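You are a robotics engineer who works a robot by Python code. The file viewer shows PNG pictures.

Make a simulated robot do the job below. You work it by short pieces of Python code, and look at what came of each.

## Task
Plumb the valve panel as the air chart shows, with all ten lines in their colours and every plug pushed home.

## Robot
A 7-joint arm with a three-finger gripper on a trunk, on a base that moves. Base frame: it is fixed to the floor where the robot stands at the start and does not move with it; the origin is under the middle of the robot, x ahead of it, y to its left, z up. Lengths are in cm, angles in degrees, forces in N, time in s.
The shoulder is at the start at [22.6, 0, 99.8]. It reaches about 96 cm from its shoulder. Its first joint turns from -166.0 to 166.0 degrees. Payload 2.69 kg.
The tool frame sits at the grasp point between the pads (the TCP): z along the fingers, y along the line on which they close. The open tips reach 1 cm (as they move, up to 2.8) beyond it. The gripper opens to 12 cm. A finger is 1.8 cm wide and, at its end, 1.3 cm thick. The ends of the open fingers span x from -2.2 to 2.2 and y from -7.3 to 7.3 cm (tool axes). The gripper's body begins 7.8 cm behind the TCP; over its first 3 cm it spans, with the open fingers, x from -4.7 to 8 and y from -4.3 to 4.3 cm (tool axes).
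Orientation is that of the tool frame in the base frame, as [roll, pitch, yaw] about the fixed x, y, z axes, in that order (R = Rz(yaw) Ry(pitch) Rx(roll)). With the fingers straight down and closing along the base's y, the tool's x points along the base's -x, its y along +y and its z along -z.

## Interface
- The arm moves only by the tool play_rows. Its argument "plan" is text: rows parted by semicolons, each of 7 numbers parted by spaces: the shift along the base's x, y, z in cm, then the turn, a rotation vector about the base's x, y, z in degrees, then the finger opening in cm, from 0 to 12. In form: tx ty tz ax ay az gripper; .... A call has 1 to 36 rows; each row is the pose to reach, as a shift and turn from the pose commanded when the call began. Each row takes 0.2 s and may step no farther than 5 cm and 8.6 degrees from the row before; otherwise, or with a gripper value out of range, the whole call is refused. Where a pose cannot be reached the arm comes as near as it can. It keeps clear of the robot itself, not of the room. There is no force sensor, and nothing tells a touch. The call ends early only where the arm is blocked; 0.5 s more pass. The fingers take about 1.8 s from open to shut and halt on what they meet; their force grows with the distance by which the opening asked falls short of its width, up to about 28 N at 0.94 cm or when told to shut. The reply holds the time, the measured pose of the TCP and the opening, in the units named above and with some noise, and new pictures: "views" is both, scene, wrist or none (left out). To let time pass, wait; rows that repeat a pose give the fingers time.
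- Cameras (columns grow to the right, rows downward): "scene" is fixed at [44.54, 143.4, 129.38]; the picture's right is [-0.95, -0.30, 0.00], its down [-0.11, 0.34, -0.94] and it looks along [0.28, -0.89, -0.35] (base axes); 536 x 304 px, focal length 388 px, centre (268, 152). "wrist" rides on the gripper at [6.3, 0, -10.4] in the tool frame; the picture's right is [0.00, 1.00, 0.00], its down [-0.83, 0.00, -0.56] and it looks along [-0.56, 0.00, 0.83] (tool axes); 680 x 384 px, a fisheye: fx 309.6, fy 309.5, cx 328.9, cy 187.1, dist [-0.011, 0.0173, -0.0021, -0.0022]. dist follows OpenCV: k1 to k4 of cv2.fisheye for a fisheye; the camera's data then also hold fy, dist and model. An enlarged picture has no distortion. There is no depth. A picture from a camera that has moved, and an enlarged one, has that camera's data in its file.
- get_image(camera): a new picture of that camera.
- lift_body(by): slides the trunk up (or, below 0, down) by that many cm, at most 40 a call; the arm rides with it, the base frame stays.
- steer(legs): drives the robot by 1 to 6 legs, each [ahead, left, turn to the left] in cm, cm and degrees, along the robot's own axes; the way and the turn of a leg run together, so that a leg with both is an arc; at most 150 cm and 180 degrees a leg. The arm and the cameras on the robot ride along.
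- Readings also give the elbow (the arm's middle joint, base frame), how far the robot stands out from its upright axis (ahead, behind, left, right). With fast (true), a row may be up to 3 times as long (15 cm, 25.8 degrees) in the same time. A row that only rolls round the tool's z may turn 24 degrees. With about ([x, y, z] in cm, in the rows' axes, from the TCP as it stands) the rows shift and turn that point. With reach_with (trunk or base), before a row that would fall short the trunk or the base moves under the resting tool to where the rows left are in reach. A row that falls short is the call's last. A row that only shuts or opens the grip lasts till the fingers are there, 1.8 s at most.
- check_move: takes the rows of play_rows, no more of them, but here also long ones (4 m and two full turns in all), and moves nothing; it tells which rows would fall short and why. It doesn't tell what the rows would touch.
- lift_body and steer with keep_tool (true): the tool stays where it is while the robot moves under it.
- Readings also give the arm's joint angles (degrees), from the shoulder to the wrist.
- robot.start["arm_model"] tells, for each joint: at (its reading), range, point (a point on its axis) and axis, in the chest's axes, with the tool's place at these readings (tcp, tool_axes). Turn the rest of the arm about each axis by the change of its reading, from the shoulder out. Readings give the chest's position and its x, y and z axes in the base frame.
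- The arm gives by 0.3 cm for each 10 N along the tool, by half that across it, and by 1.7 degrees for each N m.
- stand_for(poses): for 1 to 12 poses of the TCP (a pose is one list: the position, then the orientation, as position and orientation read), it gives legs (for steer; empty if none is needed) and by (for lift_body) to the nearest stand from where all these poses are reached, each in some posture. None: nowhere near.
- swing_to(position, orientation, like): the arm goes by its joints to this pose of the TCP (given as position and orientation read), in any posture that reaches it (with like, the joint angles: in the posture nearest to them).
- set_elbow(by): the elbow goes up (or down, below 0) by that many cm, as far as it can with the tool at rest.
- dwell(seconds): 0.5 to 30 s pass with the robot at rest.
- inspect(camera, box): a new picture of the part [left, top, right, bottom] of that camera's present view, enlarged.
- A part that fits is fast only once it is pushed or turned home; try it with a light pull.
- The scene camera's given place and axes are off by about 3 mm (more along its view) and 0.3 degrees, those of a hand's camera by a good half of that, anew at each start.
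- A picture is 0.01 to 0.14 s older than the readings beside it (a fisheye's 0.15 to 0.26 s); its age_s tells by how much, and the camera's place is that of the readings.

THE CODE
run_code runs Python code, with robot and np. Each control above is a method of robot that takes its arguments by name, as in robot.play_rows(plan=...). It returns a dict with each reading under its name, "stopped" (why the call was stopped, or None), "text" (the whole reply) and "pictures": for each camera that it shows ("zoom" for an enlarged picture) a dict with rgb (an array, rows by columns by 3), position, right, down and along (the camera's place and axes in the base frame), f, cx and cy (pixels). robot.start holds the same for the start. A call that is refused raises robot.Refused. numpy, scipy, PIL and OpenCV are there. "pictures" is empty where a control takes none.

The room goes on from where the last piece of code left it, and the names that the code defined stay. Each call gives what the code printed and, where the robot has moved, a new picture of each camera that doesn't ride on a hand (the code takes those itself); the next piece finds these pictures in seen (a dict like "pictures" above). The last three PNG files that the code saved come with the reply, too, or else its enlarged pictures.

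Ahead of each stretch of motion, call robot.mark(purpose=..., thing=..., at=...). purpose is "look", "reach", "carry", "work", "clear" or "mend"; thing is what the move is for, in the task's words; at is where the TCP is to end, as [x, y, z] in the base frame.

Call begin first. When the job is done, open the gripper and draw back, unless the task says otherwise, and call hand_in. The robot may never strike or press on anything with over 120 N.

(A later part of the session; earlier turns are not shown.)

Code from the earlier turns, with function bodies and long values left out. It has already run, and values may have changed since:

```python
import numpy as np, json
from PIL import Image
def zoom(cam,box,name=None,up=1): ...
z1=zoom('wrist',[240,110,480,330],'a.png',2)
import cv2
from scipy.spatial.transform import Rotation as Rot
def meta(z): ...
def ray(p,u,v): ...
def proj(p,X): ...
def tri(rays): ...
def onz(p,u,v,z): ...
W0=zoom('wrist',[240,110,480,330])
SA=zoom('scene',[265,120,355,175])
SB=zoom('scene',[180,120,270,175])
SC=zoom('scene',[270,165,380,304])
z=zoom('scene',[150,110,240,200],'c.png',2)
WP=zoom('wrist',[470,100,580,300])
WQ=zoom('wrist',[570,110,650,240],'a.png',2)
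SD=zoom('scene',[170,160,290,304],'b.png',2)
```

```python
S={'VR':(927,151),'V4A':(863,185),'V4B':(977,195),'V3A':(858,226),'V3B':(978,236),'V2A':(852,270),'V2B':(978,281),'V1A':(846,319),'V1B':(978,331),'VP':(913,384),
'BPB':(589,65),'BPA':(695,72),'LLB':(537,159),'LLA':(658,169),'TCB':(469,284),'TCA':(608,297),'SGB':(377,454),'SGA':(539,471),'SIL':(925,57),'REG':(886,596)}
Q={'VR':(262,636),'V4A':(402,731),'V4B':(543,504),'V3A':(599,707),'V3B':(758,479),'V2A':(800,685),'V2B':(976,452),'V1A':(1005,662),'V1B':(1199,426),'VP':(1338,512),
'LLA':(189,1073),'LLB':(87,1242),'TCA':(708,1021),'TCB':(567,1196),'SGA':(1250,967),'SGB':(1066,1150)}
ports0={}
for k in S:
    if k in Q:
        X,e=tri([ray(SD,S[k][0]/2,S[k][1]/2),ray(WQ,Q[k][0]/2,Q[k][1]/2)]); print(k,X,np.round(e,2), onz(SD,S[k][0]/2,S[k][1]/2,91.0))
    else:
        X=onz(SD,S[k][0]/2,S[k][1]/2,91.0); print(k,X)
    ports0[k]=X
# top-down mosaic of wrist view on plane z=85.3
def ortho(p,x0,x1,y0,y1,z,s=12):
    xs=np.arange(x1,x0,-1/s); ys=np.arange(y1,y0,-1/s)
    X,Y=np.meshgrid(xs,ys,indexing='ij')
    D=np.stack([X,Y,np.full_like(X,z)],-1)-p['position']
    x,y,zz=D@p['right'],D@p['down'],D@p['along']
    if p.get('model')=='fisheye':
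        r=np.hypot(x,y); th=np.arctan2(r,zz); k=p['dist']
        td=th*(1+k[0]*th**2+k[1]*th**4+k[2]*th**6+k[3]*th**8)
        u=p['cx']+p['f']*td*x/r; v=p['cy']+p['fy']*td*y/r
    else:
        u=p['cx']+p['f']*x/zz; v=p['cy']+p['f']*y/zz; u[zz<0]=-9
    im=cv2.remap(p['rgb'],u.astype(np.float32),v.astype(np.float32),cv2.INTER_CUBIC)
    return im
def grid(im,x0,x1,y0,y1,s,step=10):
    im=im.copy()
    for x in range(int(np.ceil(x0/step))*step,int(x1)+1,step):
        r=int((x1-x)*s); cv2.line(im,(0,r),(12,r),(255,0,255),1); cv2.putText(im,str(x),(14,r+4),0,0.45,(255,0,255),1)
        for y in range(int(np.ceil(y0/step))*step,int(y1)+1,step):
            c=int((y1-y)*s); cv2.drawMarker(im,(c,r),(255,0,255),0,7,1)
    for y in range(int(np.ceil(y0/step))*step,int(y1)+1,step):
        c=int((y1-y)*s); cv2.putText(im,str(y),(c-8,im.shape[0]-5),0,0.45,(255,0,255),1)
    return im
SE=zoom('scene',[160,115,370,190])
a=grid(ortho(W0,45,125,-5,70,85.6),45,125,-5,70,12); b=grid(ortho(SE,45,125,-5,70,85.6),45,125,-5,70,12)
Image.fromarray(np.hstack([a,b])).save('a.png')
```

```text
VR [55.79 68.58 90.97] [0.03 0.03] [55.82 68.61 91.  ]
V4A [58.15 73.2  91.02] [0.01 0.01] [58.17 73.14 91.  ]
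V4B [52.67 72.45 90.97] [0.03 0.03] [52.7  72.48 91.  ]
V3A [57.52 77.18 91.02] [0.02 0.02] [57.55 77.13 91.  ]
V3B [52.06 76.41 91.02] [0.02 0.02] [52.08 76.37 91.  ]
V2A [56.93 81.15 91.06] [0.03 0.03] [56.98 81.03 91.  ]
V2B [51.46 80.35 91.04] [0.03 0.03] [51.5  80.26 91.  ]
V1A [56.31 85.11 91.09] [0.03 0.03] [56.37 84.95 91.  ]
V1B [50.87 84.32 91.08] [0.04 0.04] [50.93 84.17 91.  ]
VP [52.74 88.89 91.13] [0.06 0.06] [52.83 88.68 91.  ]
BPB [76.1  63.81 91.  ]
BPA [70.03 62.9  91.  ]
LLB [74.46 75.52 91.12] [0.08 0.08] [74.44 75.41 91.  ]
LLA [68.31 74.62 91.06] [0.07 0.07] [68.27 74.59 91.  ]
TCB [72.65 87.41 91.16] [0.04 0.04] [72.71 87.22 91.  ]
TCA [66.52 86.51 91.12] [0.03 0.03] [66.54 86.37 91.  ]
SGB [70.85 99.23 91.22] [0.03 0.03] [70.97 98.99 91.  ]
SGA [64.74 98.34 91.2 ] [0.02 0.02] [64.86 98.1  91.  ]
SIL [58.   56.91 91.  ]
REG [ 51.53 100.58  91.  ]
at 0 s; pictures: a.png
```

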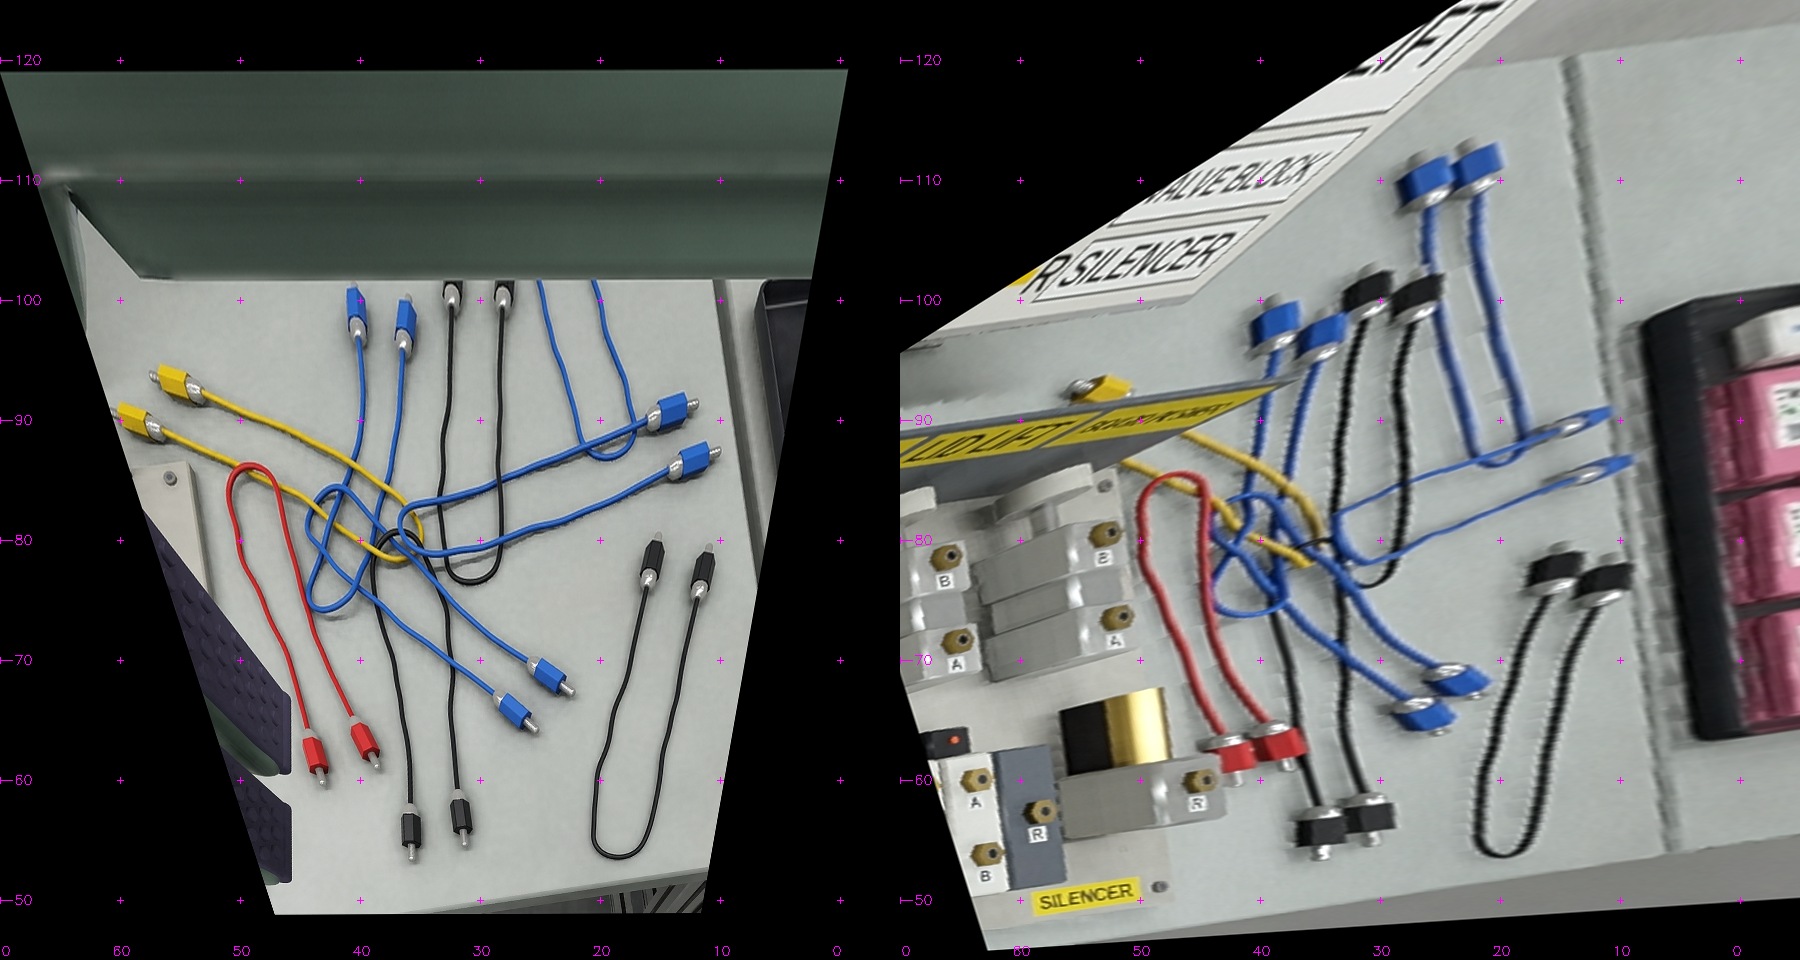

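```python
SG=zoom('scene',[345,0,450,110],'a.png',2)
WL=zoom('wrist',[90,135,210,260],'b.png',1.5)
WK=zoom('wrist',[366,118,424,168],'c.png',1.5); print(meta(WK))
def pose():
    r=robot.get_image(camera='wrist'); return r
r=pose(); print(r['text'])
```

```text
{'position': array([ 37.23,  24.22, 125.35]), 'right': array([-0.,  1.,  0.]), 'down': array([0.83, 0.  , 0.56]), 'along': array([ 0.56,  0.  , -0.83]), 'f': 2536.7, 'cx': -223.4, 'cy': 716.7, 'age_s': 0.243}
taken
at 0 s; pictures: a.png, b.png, c.png
```

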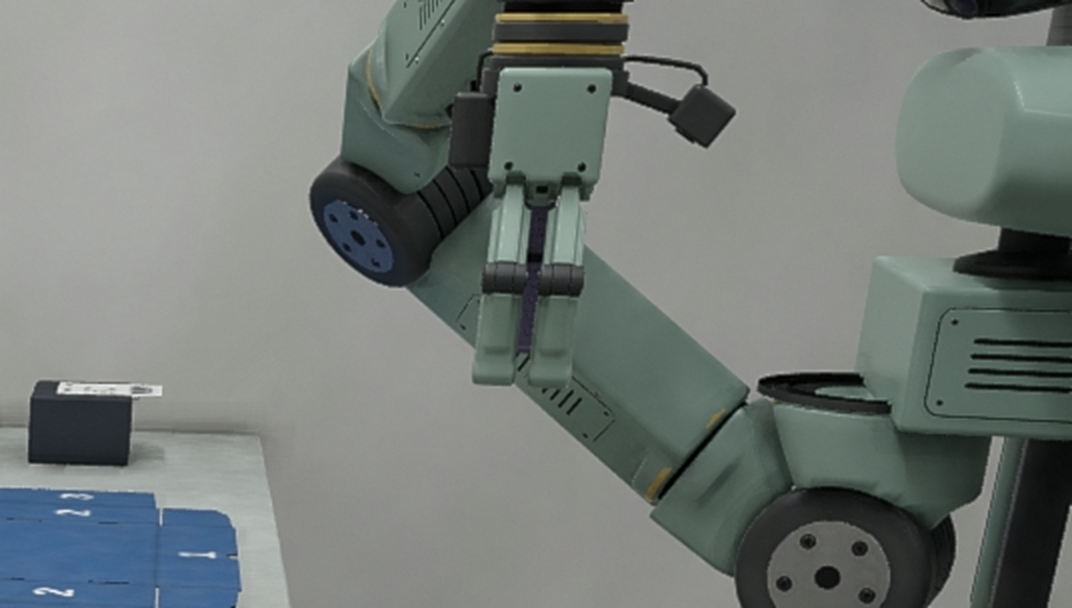

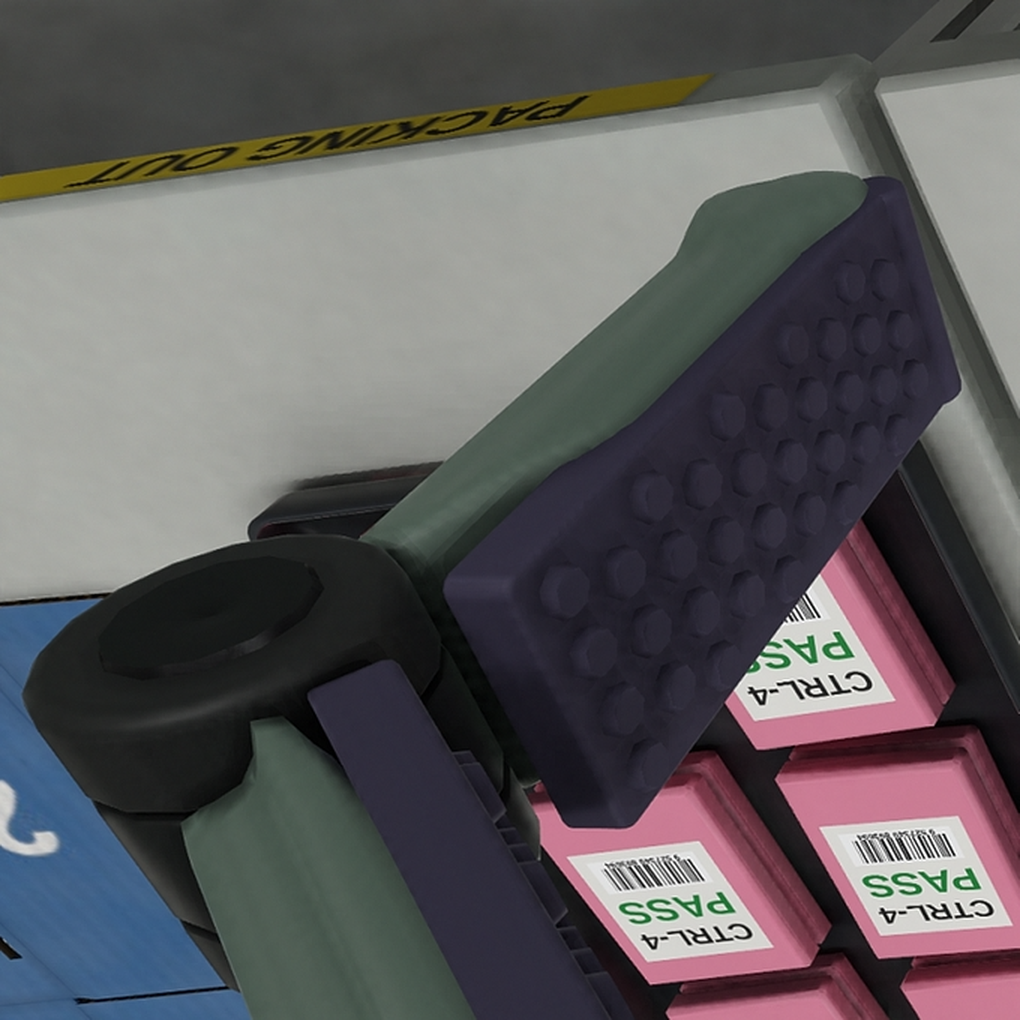

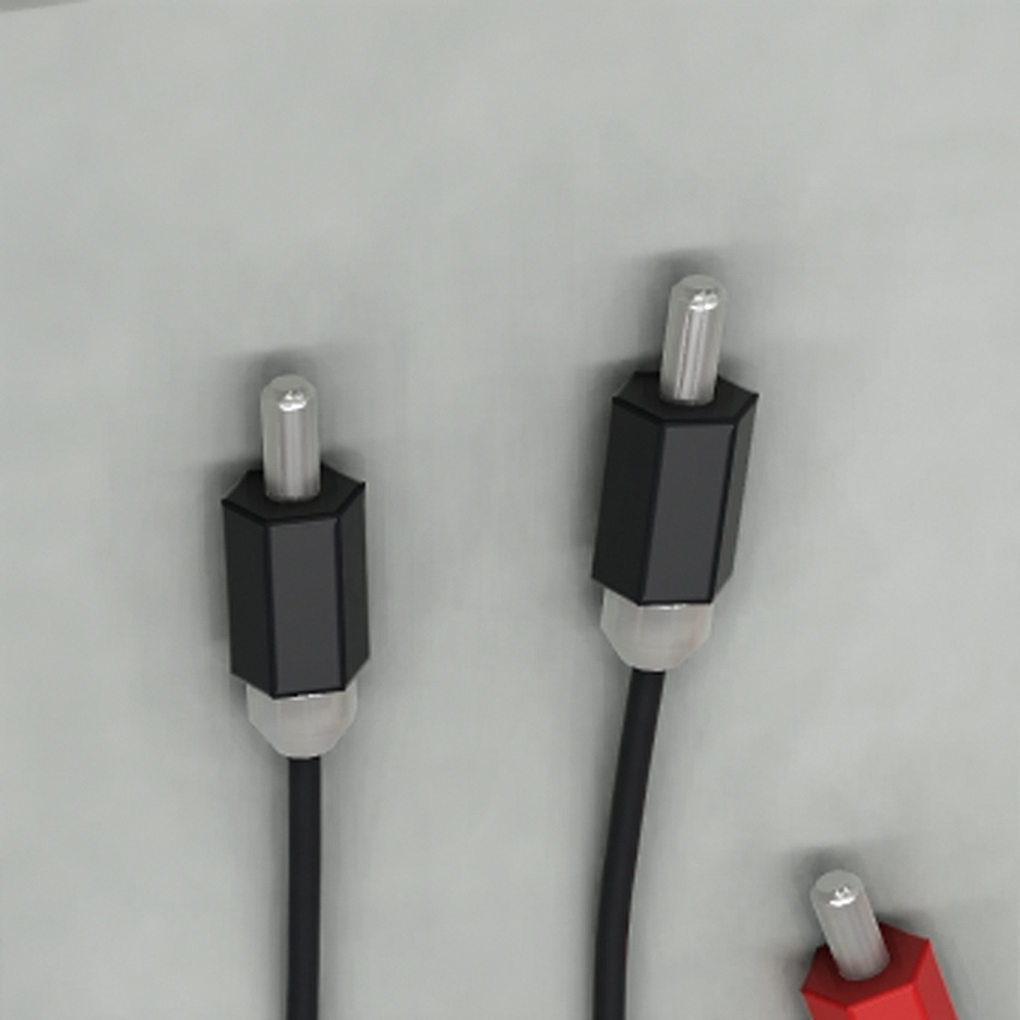

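```python
k=1/1.5
zc=85.85
pts={'vL_front':(222,502,zc),'vR_front':(365,484,zc),'vL_rear':(232,672,zc),'vR_rear':(370,657,zc),'pinL':(261,420,zc),'pinR':(318,418,zc),'tip':(289,385,zc),'tubeL':(289,780,zc),'tubeR':(321,780,zc),'ferL':(248,705,zc),'ferR':(357,700,zc)}
P={n:onz(WK,u*k,v*k,z) for n,(u,v,z) in pts.items()}
for n in P: print(n,P[n])
d=lambda a,b:np.linalg.norm(P[a]-P[b])
print('corners',d('vL_front','vR_front'),d('vL_rear','vR_rear'),'len',d('vL_front','vL_rear'),d('vR_front','vR_rear'),'pin',d('pinL','pinR'),'tube',d('tubeL','tubeR'),'fer',d('ferL','ferR'))
# side view from scene
def ony(p,u,v,y):
    o,dd=ray(p,u,v); return o+dd*(y-o[1])/dd[1]
for n,(u,v) in {'tip':(982,481),'front':(934,477),'rear':(849,470),'ferend':(810,465),'top':(890,440),'bot':(890,502)}.items(): print(n,ony(SA,u/2,v/2,35.7))
# fingers in tool frame
T0=np.array(robot.start['position']); R0=Rot.from_euler('xyz',robot.start['orientation'],degrees=True).as_matrix()
def ontool(p,u,v,axis,val,T,R):
    o,dd=ray(p,u,v); o=R.T@(o-T); dd=R.T@dd
    return o+dd*(val-o[axis])/dd[axis]
for n,(u,v) in {'tip1':(900,180),'tip2':(960,395),'base1':(495,590),'base2':(632,826)}.items(): print('single',n,ontool(WL,u*k,v*k,1,-6,T0,R0))
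for n,(u,v) in {'padback':(865,180),'g1':(830,172),'g2':(775,180),'g3':(710,200),'g4':(680,262),'g5':(370,537)}.items(): print('single side',n,ontool(WL,u*k,v*k,0,-0.85,T0,R0))
for n,(u,v) in {'f1tip1':(245,203),'f1tip2':(183,412),'f2tip1':(158,495),'f2tip2':(107,665),'f1b1':(665,520),'f1b2':(540,777),'f2b1':(490,890),'f2b2':(385,1073)}.items(): print(n,ontool(WP,u/2,v/2,1,6,T0,R0))
print('cam in tool',R0.T@(W0['position']-T0))
for n,(u,v) in {'c1':(702,83),'c2':(737,115),'c3':(706,148),'c4':(668,120),'box':(450,168),'boxtop':(455,95)}.items():
    print(n,ontool(SG,u/2,v/2,1,0,T0,R0))
for n,(u,v) in {'b1':(490,180),'b2':(600,183),'b3':(612,72)}.items(): print(n,ontool(SG,u/2,v/2,1,4.3,T0,R0))
for n,(u,v) in {'t1':(472,383),'t2':(514,385),'t3':(528,386),'t4':(571,388),'kn':(483,277)}.items(): print(n,ontool(SG,u/2,v/2,1,7,T0,R0))
```

```text
vL_front [55.87 30.63 85.85]
vR_front [55.64 32.23 85.85]
vL_rear [58.04 30.93 85.85]
vR_rear [57.83 32.52 85.85]
pinL [54.86 30.98 85.85]
pinR [54.83 31.61 85.85]
tip [54.44 31.25 85.85]
tubeL [59.48 31.73 85.85]
tubeR [59.47 32.11 85.85]
ferL [58.47 31.15 85.85]
ferR [58.4  32.43 85.85]
corners 1.6162693598018103 1.6025528604044714 len 2.1897049763147605 2.2146777947432907 pin 0.6369689930368457 tube 0.38027599924163513 fer 1.2742331276843832
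tip [53.17 35.7  85.88]
front [54.43 35.7  85.84]
rear [56.68 35.7  85.76]
ferend [57.72 35.7  85.78]
top [55.65 35.7  86.75]
bot [55.53 35.7  84.98]
single tip1 [ 0.84 -6.    0.63]
single tip2 [-0.98 -6.    0.62]
single base1 [ 0.98 -6.   -4.18]
single base2 [-0.74 -6.   -4.06]
single side padback [-0.85 -8.16  4.17]
single side g1 [-0.85 -8.56  4.34]
single side g2 [-0.85 -9.    4.16]
single side g3 [-0.85 -9.4   3.73]
single side g4 [-0.85 -9.07  2.53]
single side g5 [-0.85 -9.2  -1.38]
f1tip1 [2.09 6.   0.85]
f1tip2 [0.31 6.   0.82]
f2tip1 [-0.48  6.    0.81]
f2tip2 [-2.28  6.    0.79]
f1b1 [ 2.17  6.   -3.95]
f1b2 [ 0.52  6.   -4.01]
f2b1 [-0.3   6.   -4.07]
f2b2 [-2.    6.   -4.02]
cam in tool [  6.18  -0.21 -10.57]
c1 [  6.55   0.   -12.12]
c2 [  8.36   0.   -10.66]
c3 [ 7.16  0.   -9.1 ]
c4 [  5.22   0.   -10.39]
box [-4.92  0.   -7.92]
boxtop [ -5.03   0.   -11.45]
b1 [-2.82  4.3  -7.64]
b2 [ 2.3   4.3  -7.61]
b3 [  2.21   4.3  -12.67]
t1 [-2.59  7.    1.82]
t2 [-0.6   7.    1.82]
t3 [0.06 7.   1.84]
t4 [2.07 7.   1.84]
kn [-2.62  7.   -3.28]
at 0 s; pictures: none, as the robot has not moved
```

```python
for n,(u,v) in {'padtip':(900,180),'padback':(865,180),'g1':(830,172),'g2':(775,180),'g3':(710,200),'g4':(680,262),'g5':(370,537),'padbase':(495,590),'padbaseback':(445,580)}.items(): print('single side',n,ontool(WL,u*k,v*k,0,0.88,T0,R0))
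AM=robot.start['arm_model']
q0=np.array(AM['at']); PT=np.array(AM['point']); AX=np.array(AM['axis']); AX/=np.linalg.norm(AX,axis=1)[:,None]
RNG=np.array(AM['range']); TCP0=np.array(AM['tcp']); RT0=np.array(AM['tool_axes']).T
def rodr(a,t):
    K=np.array([[0,-a[2],a[1]],[a[2],0,-a[0]],[-a[1],a[0],0]]); return np.eye(3)+np.sin(t)*K+(1-np.cos(t))*K@K
def fk(q):
    R=np.eye(3); t=np.zeros(3); ps=[];axs=[]
    for i in range(7):
        ps.append(R@PT[i]+t); axs.append(R@AX[i])
        Ri=rodr(AX[i],np.radians(q[i]-q0[i])); t=R@(PT[i]-Ri@PT[i])+t; R=R@Ri
    return R@TCP0+t,R@RT0,np.array(ps),np.array(axs)
p,R,ps,axs=fk(np.zeros(7)); print(p,R,ps,axs,sep='\n')
print(robot.check_move(plan='10 10 -10 0 0 0 12')['text'])
print(robot.check_move(plan='10 10 -10 0 0 0 12').keys())
print(robot.check_move(plan='60 60 -10 0 0 0 12')['text'])
```

```text
single side padtip [ 0.88 -5.96  0.55]
single side padback [ 0.88 -6.2   0.54]
single side g1 [ 0.88 -6.51  0.67]
single side g2 [ 0.88 -6.84  0.54]
single side g3 [ 0.88 -7.14  0.21]
single side g4 [ 0.88 -6.89 -0.69]
single side g5 [ 0.88 -6.99 -3.64]
single side padbase [ 0.88 -6.11 -4.06]
single side padbaseback [ 0.88 -6.4  -3.98]
[ 10.    -0.01 -95.54]
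[[-1. -0.  0.]
 [-0.  1. -0.]
 [-0. -0. -1.]]
[[ 10.     0.    10.  ]
 [ 10.     0.     0.  ]
 [ 10.    -0.   -10.8 ]
 [ 13.53  -0.   -36.  ]
 [ 10.01   0.   -47.52]
 [ 10.    -0.   -72.  ]
 [ 10.    -0.   -79.  ]]
[[ 0.  0. -1.]
 [ 0. -1.  0.]
 [-0. -0. -1.]
 [ 0. -1.  0.]
 [-0. -0. -1.]
 [ 0. -1.  0.]
 [ 0. -0. -1.]]
every row is in reach
dict_keys(['stopped', 'text', 'every row is in reach', 'pictures'])
would fall short: row 1 (row 1: joint 2, 6 at its end (1 is at the shoulder); short by 53.5 cm and 0.0 degrees; no clear posture reaches the last pose from here; it does with the base 42.4 cm ahead and 42.4 to the left; with reach_with the robot looks for a place from which the rows are in reach)
at 0 s; pictures: scene
```

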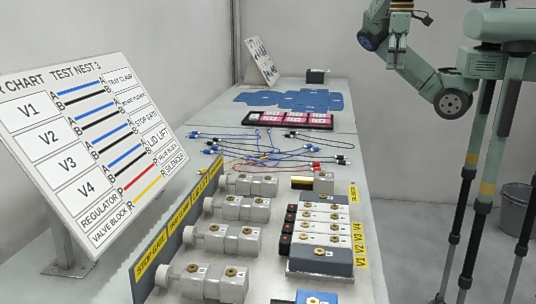

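```python
PH=np.radians(8.54); EU=np.array([np.cos(PH),np.sin(PH),0]); EV=np.array([-np.sin(PH),np.cos(PH),0]); EZ=np.array([0,0,1.])
def uv(X): return np.array([X[0]*EU[0]+X[1]*EU[1],X[0]*EV[0]+X[1]*EV[1]]+list(X[2:]))
def xy(u,v,z=0): return u*EU+v*EV+z*EZ
def Rz(d): return rodr(EZ,np.radians(d))
def Ry(d): return rodr(np.array([0,1.,0]),np.radians(d))
def Rx(d): return rodr(np.array([1.,0,0]),np.radians(d))
def unit(v): v=np.array(v,float); return v/np.linalg.norm(v)
def pickR(az,alpha=45,rho=16,a=None):
    # pin direction az (deg, base); camera on top; single finger (-y) side lower
    if a is None: a=np.array([np.cos(np.radians(az)),np.sin(np.radians(az)),0])
    up=unit(EZ-a*(a@EZ)); al=np.radians(alpha)
    z=np.cos(al)*a-np.sin(al)*up; x=np.sin(al)*a+np.cos(al)*up; y=np.cross(z,x)
    R=np.stack([x,y,z],1)
    for s in (1,-1):
        Q=rodr(a,s*np.radians(rho))@R
        if Q[:,1]@up>=0: return Q
def insR(az,alpha=45):
    # tool points towards azimuth az and down; pin straight down; camera below
    h=np.array([np.cos(np.radians(az)),np.sin(np.radians(az)),0]); al=np.radians(alpha)
    z=np.sin(al)*h-np.cos(al)*EZ; x=-np.cos(al)*h-np.sin(al)*EZ
    return np.stack([x,np.cross(z,x),z],1)
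def wrap(a): return (a+180)%360-180
def ik_all(p,R,chest,head,n=72):
    # closed form over the swivel angle; p,R in base frame
    Rb=Rz(head); p=Rb.T@(p-chest); R=Rb.T@R
    S=np.array([10.,0,0]); Wc=p-23.54*R[:,2]; D=Wc-S; L=np.linalg.norm(D)
    l=np.hypot(36,3.53); off=np.arctan2(3.53,36)
    if L>2*l-0.2: return []
    inner=2*np.arcsin(L/(2*l)); q4=np.pi-inner+2*off
    # wrist in the upper-arm frame
    Ra=rodr(np.array([0,-1.,0]),q4); w=np.array([3.53,0,-36])+Ra@np.array([-3.53,0,-36])
    e=np.array([3.53,0,-36]); wn=w/np.linalg.norm(w); en=unit(e-wn*(e@wn)); B0=np.stack([wn,en,np.cross(wn,en)],1)
    dn=D/L; up=unit(EZ-dn*dn[2]); sd=np.cross(dn,up); out=[]
    for ph in np.linspace(-180,180,n,endpoint=False):
        ed=np.cos(np.radians(ph))*up+np.sin(np.radians(ph))*sd
        R3=np.stack([dn,ed,np.cross(dn,ed)],1)@B0.T
        Rw=(R3@Ra).T@R@np.diag([-1.,1,-1])
        for s1 in (1,-1):
            a=Rot.from_matrix(R3).as_euler('ZYZ',degrees=True)
            if s1<0: a=np.array([a[0]+180,-a[1],a[2]+180])
            q123=wrap(-a)
            for s2 in (1,-1):
                b=Rot.from_matrix(Rw).as_euler('ZYZ',degrees=True)
                if s2<0: b=np.array([b[0]+180,-b[1],b[2]+180])
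                q=np.r_[q123,np.degrees(q4),wrap(-b)]
                m=np.min(np.minimum(q-RNG[:,0],RNG[:,1]-q))
                if m>0: out.append((ph,q,m,chest+Rb@(S+R3@e)))
    return out
import warnings; warnings.filterwarnings('ignore')
ch=np.array(robot.start['chest position'])
sol=ik_all(T0,R0,ch,0)
for ph,q,m,e in sol: print(ph,q,round(m),e)
print(fk(sol[0][1])[0]+ch)
for k_ in ports0: print(k_,uv(ports0[k_]))
```

```text
Traceback (most recent call last):
  File "code11", line 54, in <module>
    print(fk(sol[0][1])[0]+ch)
             ~~~^^^
IndexError: list index out of range
at 0 s; pictures: none, as the robot has not moved
```

```python
qt=np.array([10,90,-30,80,-20,60,30.]); p,R,ps,_=fk(qt)
sol=ik_all(p+ch,R,ch,0,n=24)
for ph,q,m,e in sol[:40]: print(ph,q,round(m),e,np.linalg.norm(fk(q)[0]-p).round(2))
for k_ in ports0: print(k_,uv(ports0[k_]))
```

```text
-180.0 [ -12.76   83.83    0.     79.99  123.43  -74.76 -130.03] 40 [57.76  7.97 99.48] 0.01
-180.0 [-12.76  83.83   0.    79.99 -56.57  74.76  49.97] 40 [57.76  7.97 99.48] 0.0
-165.0 [ -22.38   84.88   12.47   79.99  111.06  -83.32 -125.54] 32 [ 56.21  13.04 100.06] 0.01
-165.0 [-22.38  84.88  12.47  79.99 -68.94  83.32  54.46] 32 [ 56.21  13.04 100.06] 0.0
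-150.0 [ -31.52   87.94   24.56   79.99   99.45  -92.61 -123.01] 22 [ 54.01  17.6  101.75] 0.01
-150.0 [-31.52  87.94  24.56  79.99 -80.55  92.61  56.99] 22 [ 54.01  17.6  101.75] 0.0
-135.0 [ -39.83   92.8    36.02   79.99   88.01 -102.21 -122.38] 13 [ 51.32  21.33 104.45] 0.01
-135.0 [-39.83  92.8   36.02  79.99 -91.99 102.21  57.62] 13 [ 51.32  21.33 104.45] 0.01
-120.0 [ -47.08   99.18   46.78   79.99   76.08 -111.74 -123.77] 3 [ 48.3   23.97 107.97] 0.01
-120.0 [ -47.08   99.18   46.78   79.99 -103.92  111.74   56.23] 3 [ 48.3   23.97 107.97] 0.01
90.0 [ 32.52 115.24 -66.7   79.99  39.18  65.79  -7.04] 9 [ 51.18 -14.47 116.46] 0.01
105.0 [ 27.65 106.75 -56.93  79.99  23.51  60.77   2.16] 17 [ 53.9  -13.14 112.06] 0.01
120.0 [ 21.56  99.18 -46.78  79.99   6.51  58.27  12.95] 25 [ 56.12 -10.54 107.97] 0.01
135.0 [ 14.3   92.8  -36.02  79.99 -10.93  58.64  24.24] 31 [ 57.7   -6.86 104.45] 0.0
150.0 [   6.     87.94  -24.56   79.99  152.34  -61.83 -145.29] 12 [ 58.53  -2.33 101.75] 0.01
150.0 [  6.    87.94 -24.56  79.99 -27.66  61.83  34.71] 36 [ 58.53  -2.33 101.75] 0.0
165.0 [  -3.15   84.88  -12.47   79.99  137.09  -67.4  -136.6 ] 27 [ 58.55   2.73 100.06] 0.01
165.0 [ -3.15  84.88 -12.47  79.99 -42.91  67.4   43.4 ] 39 [ 58.55   2.73 100.06] 0.0
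VR [65.36 59.53 90.97]
V4A [68.37 63.75 91.02]
V4B [62.84 63.82 90.97]
V3A [68.35 67.78 91.02]
V3B [62.83 67.83 91.02]
V2A [68.35 71.8  91.06]
V2B [62.82 71.82 91.04]
V1A [68.33 75.81 91.09]
V1B [62.83 75.83 91.08]
VP [65.36 80.07 91.13]
BPB [84.73 51.8  91.  ]
BPA [78.6  51.81 91.  ]
LLB [84.84 63.62 91.12]
LLA [78.63 63.64 91.06]
TCB [84.82 75.65 91.16]
TCA [78.63 75.67 91.12]
SGB [84.8  87.61 91.22]
SGA [78.62 87.64 91.2 ]
SIL [65.8  47.67 91.  ]
REG [65.89 91.82 91.  ]
at 0 s; pictures: none, as the robot has not moved
```

```python
def ik_best(p,R,chest,head,n=36,zmin=100):
    s=[(min(m,30),ph,q,e) for ph,q,m,e in ik_all(p,R,chest,head,n) if e[2]>=zmin and q[1]>0]
    if not s: return None
    return max(s,key=lambda t:t[0])
def chest_at(u,v,z=103.6,head=8.54):
    b=xy(u,v); return b+Rz(head)@np.array([12.3,0,z])
def pose_pick(X,az):
    R=pickR(az); return np.array([X[0],X[1],85.85])-R@np.array([-0.65,0,2.4]),R
def pose_ins(k,az,h=1.7):
    R=insR(az+8.54); return ports0[k]+h*EZ-R@np.array([-0.65,0,2.4]),R
tests={'red':pose_pick((62,43.7),190),'blkF':pose_pick((56,35.8),180),'bluD':pose_pick((66,27),225),'blkL':pose_pick((78,15.5),-10),'bluL':pose_pick((87,12),-70),
'bluF':pose_pick((99,40),0),'blkFar':pose_pick((102,32),0),'bluFF':pose_pick((111,26),0),'yel':pose_pick((93,55),70),'2nd':pose_pick(xy(68,28),-82),
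'V1B':pose_ins('V1B',0),'V4B':pose_ins('V4B',0),'REG':pose_ins('REG',0),'REG45':pose_ins('REG',45),'SIL':pose_ins('SIL',0),'SG90':pose_ins('SGB',90),'BP90':pose_ins('BPB',90),'SG45':pose_ins('SGB',45)}
print(' '*10,' '.join('%6s'%k for k in tests))
for u in (0,10,20):
  for v in (10,25,40,55,70):
    c=chest_at(u,v)
    row=[ik_best(p,R,c,8.54,n=24) for p,R in tests.values()]
    print('%4d %4d '%(u,v),' '.join('%6s'%('-' if r is None else int(r[0])) for r in row))
```

```text
red   blkF   bluD   blkL   bluL   bluF blkFar  bluFF    yel    2nd    V1B    V4B    REG  REG45    SIL   SG90   BP90   SG45
   0   10      13     22      4     26     30     30     30      -     30     19     30     30      -      -     29      -     30      -
   0   25      10     12     11     29     30     30     30      -     30     30     30     29     25     30     12      -     30     30
   0   40       5      6     14     30     30     30     30      -     30     30     27     10     30     30      -     30     30     30
   0   55       -      4      7     30      -     30      -      -     30     30      6      -     29     21      -     30     27     30
   0   70       -      -      -     30      -      -      -      -      -     30      -      -     11      8     11     30      -     30
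  10   10      22     25     12      8     30     30     30     30     30     22     30     30      -     23     24      -     30      -
  10   25      14     20     17     11     30     30     30     30     30     30     30     25     30     30      1     30     30     30
  10   40      11     10     23     24     30     30     30     30     30     25     19      0     30     29      -     30     30     30
  10   55      10     13     25     30     30     30     30      -     30     26      -      -     23      8      -     30     28     29
  10   70       8      7     17     30      -     30      -      -     30     30      -      -      0      -      0     30     20     23
  20   10      26     16     11      -     30     30     30     30     30     21     30     30      -     30     17      -     30     30
  20   25      21     15     21      -     30     30     30     30     30     18     27     13     30     30      -     30     29     30
  20   40      10     17     29     11     30     30     30     30     30      7     11      -     30     23      -     30     29     30
  20   55      16     20     30     30     30     30     30     30     30      8      -      -     16      -      -     29     30     15
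  20   70      15     16     30     30     30     30     30      -     30     21      -      -      -      -      -     28     23      5
at 0 s; pictures: none, as the robot has not moved
```

```python
class St: pass
st=St(); st.log=[]
def upd(r,reset=False):
    st.r=r; st.T=np.array(r['position']); st.R=Rot.from_euler('xyz',r['orientation'],degrees=True).as_matrix()
    st.q=np.array(r['joint angles']); st.gap=r['finger_gap']
    if reset: st.CP=st.T.copy(); st.CR=st.R.copy()
    st.log.append((r['time'],st.T,st.R,st.q,st.CP.copy(),st.CR.copy(),np.array(r['chest position']),np.array(r['chest axes'])))
    print('t',r['time'],'pos',st.T,'err',st.T-st.CP,'rot err',Rot.from_matrix(st.R@st.CR.T).as_rotvec(degrees=True),'gap',st.gap,'\n  q',st.q,'elbow',r['elbow'],'stopped',r['stopped'])
st.g=12
robot.mark(purpose='reach',thing='red line',at=[62,44,88])
r=robot.lift_body(by=3.7); upd(r,True)
r=robot.steer(legs=[[4.7,28.2,8.6]]); upd(r,True); print(r['text'])
r=robot.get_image(camera='wrist'); W1=r['pictures']['wrist']; print(meta(W1))
Image.fromarray(W1['rgb']).resize((1360,768),Image.LANCZOS).save('w.png')
```

```text
t 1.1 pos [ 43.38  24.33 118.36] err [0. 0. 0.] rot err [0. 0. 0.] gap 12.0 
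  q [ 17.3 122.  -48.3 103.2 -44.5 115.3 -70.8] elbow [51.3, -6.11, 124.1] stopped None
t 4.1 pos [ 41.68  58.31 118.42] err [0. 0. 0.] rot err [0. 0. 0.] gap 12.0 
  q [ 17.3 122.  -48.3 103.1 -44.5 115.3 -70.9] elbow [54.49, 29.53, 124.21] stopped None
time: 4.1
position: [41.68, 58.31, 118.42]
orientation: [180.0, 0.0, -171.0]
finger_gap: 12.0
joint angles: [17.3, 122.0, -48.3, 103.1, -44.5, 115.3, -70.9]
elbow: [54.49, 29.53, 124.21]
trunk travel left (down, up): [-61.0, 0.4]
robot x, y, heading: [2.47, 27.42, 8.9]
stands out: [58.9, 30.6, 32.5, 30.6]
chest position: [14.93, 29.57, 103.37]
chest axes: [[0.988, 0.1542, 0.0], [-0.1542, 0.988, -0.0001], [0.0, 0.0001, 1.0]]
{'position': array([ 35.39,  57.29, 128.91]), 'right': array([-0.16,  0.99,  0.  ]), 'down': array([0.82, 0.13, 0.56]), 'along': array([ 0.55,  0.09, -0.83]), 'f': 309.6, 'cx': 328.9, 'cy': 187.1, 'fy': 309.5, 'dist': array([-0.01,  0.02, -0.  , -0.  ]), 'model': 'fisheye', 'age_s': 0.245}
at 4 s; pictures: scene, w.png
```

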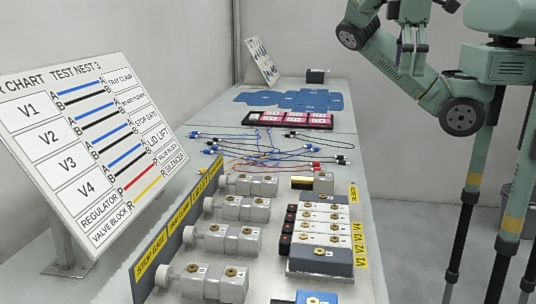

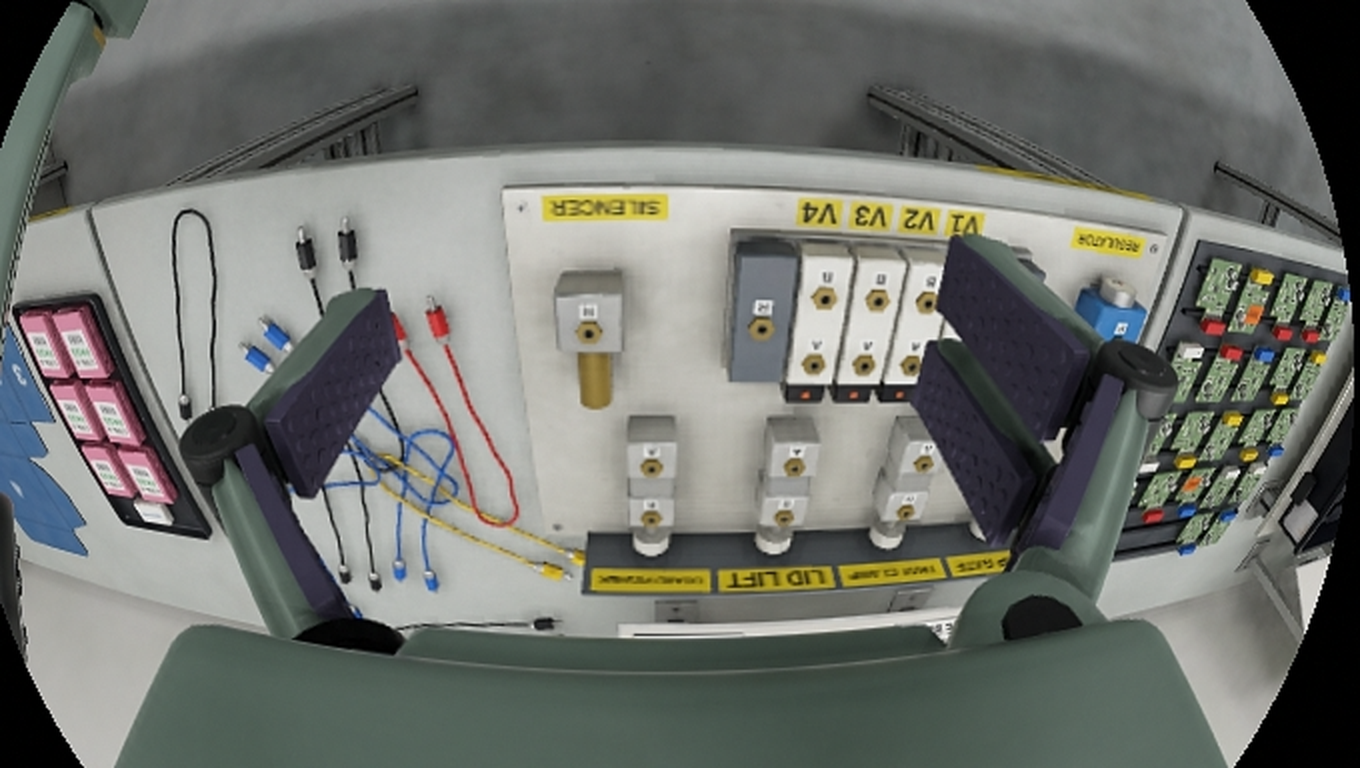

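```python
np.set_printoptions(precision=3,suppress=True)
W1a=zoom('wrist',[270,90,470,290],'a.png',2)
W1b=zoom('wrist',[170,220,320,330],'b.png',2)
W1c=zoom('wrist',[350,110,450,210],'c.png',2)
W1d=zoom('wrist',[130,90,250,200])
W1e=zoom('wrist',[520,110,600,190])
POSE1=(st.T.copy(),st.R.copy())
print(meta(W1a)); print(st.R.T@(W1a['position']-st.T))
```

```text
{'position': array([ 35.39,  57.29, 128.91]), 'right': array([-0.158,  0.987,  0.002]), 'down': array([0.821, 0.13 , 0.556]), 'along': array([ 0.549,  0.089, -0.831]), 'f': 938.4, 'cx': 193.5, 'cy': 329.4, 'age_s': 0.245}
[  6.372  -0.023 -10.49 ]
at 4 s; pictures: a.png, b.png, c.png
```

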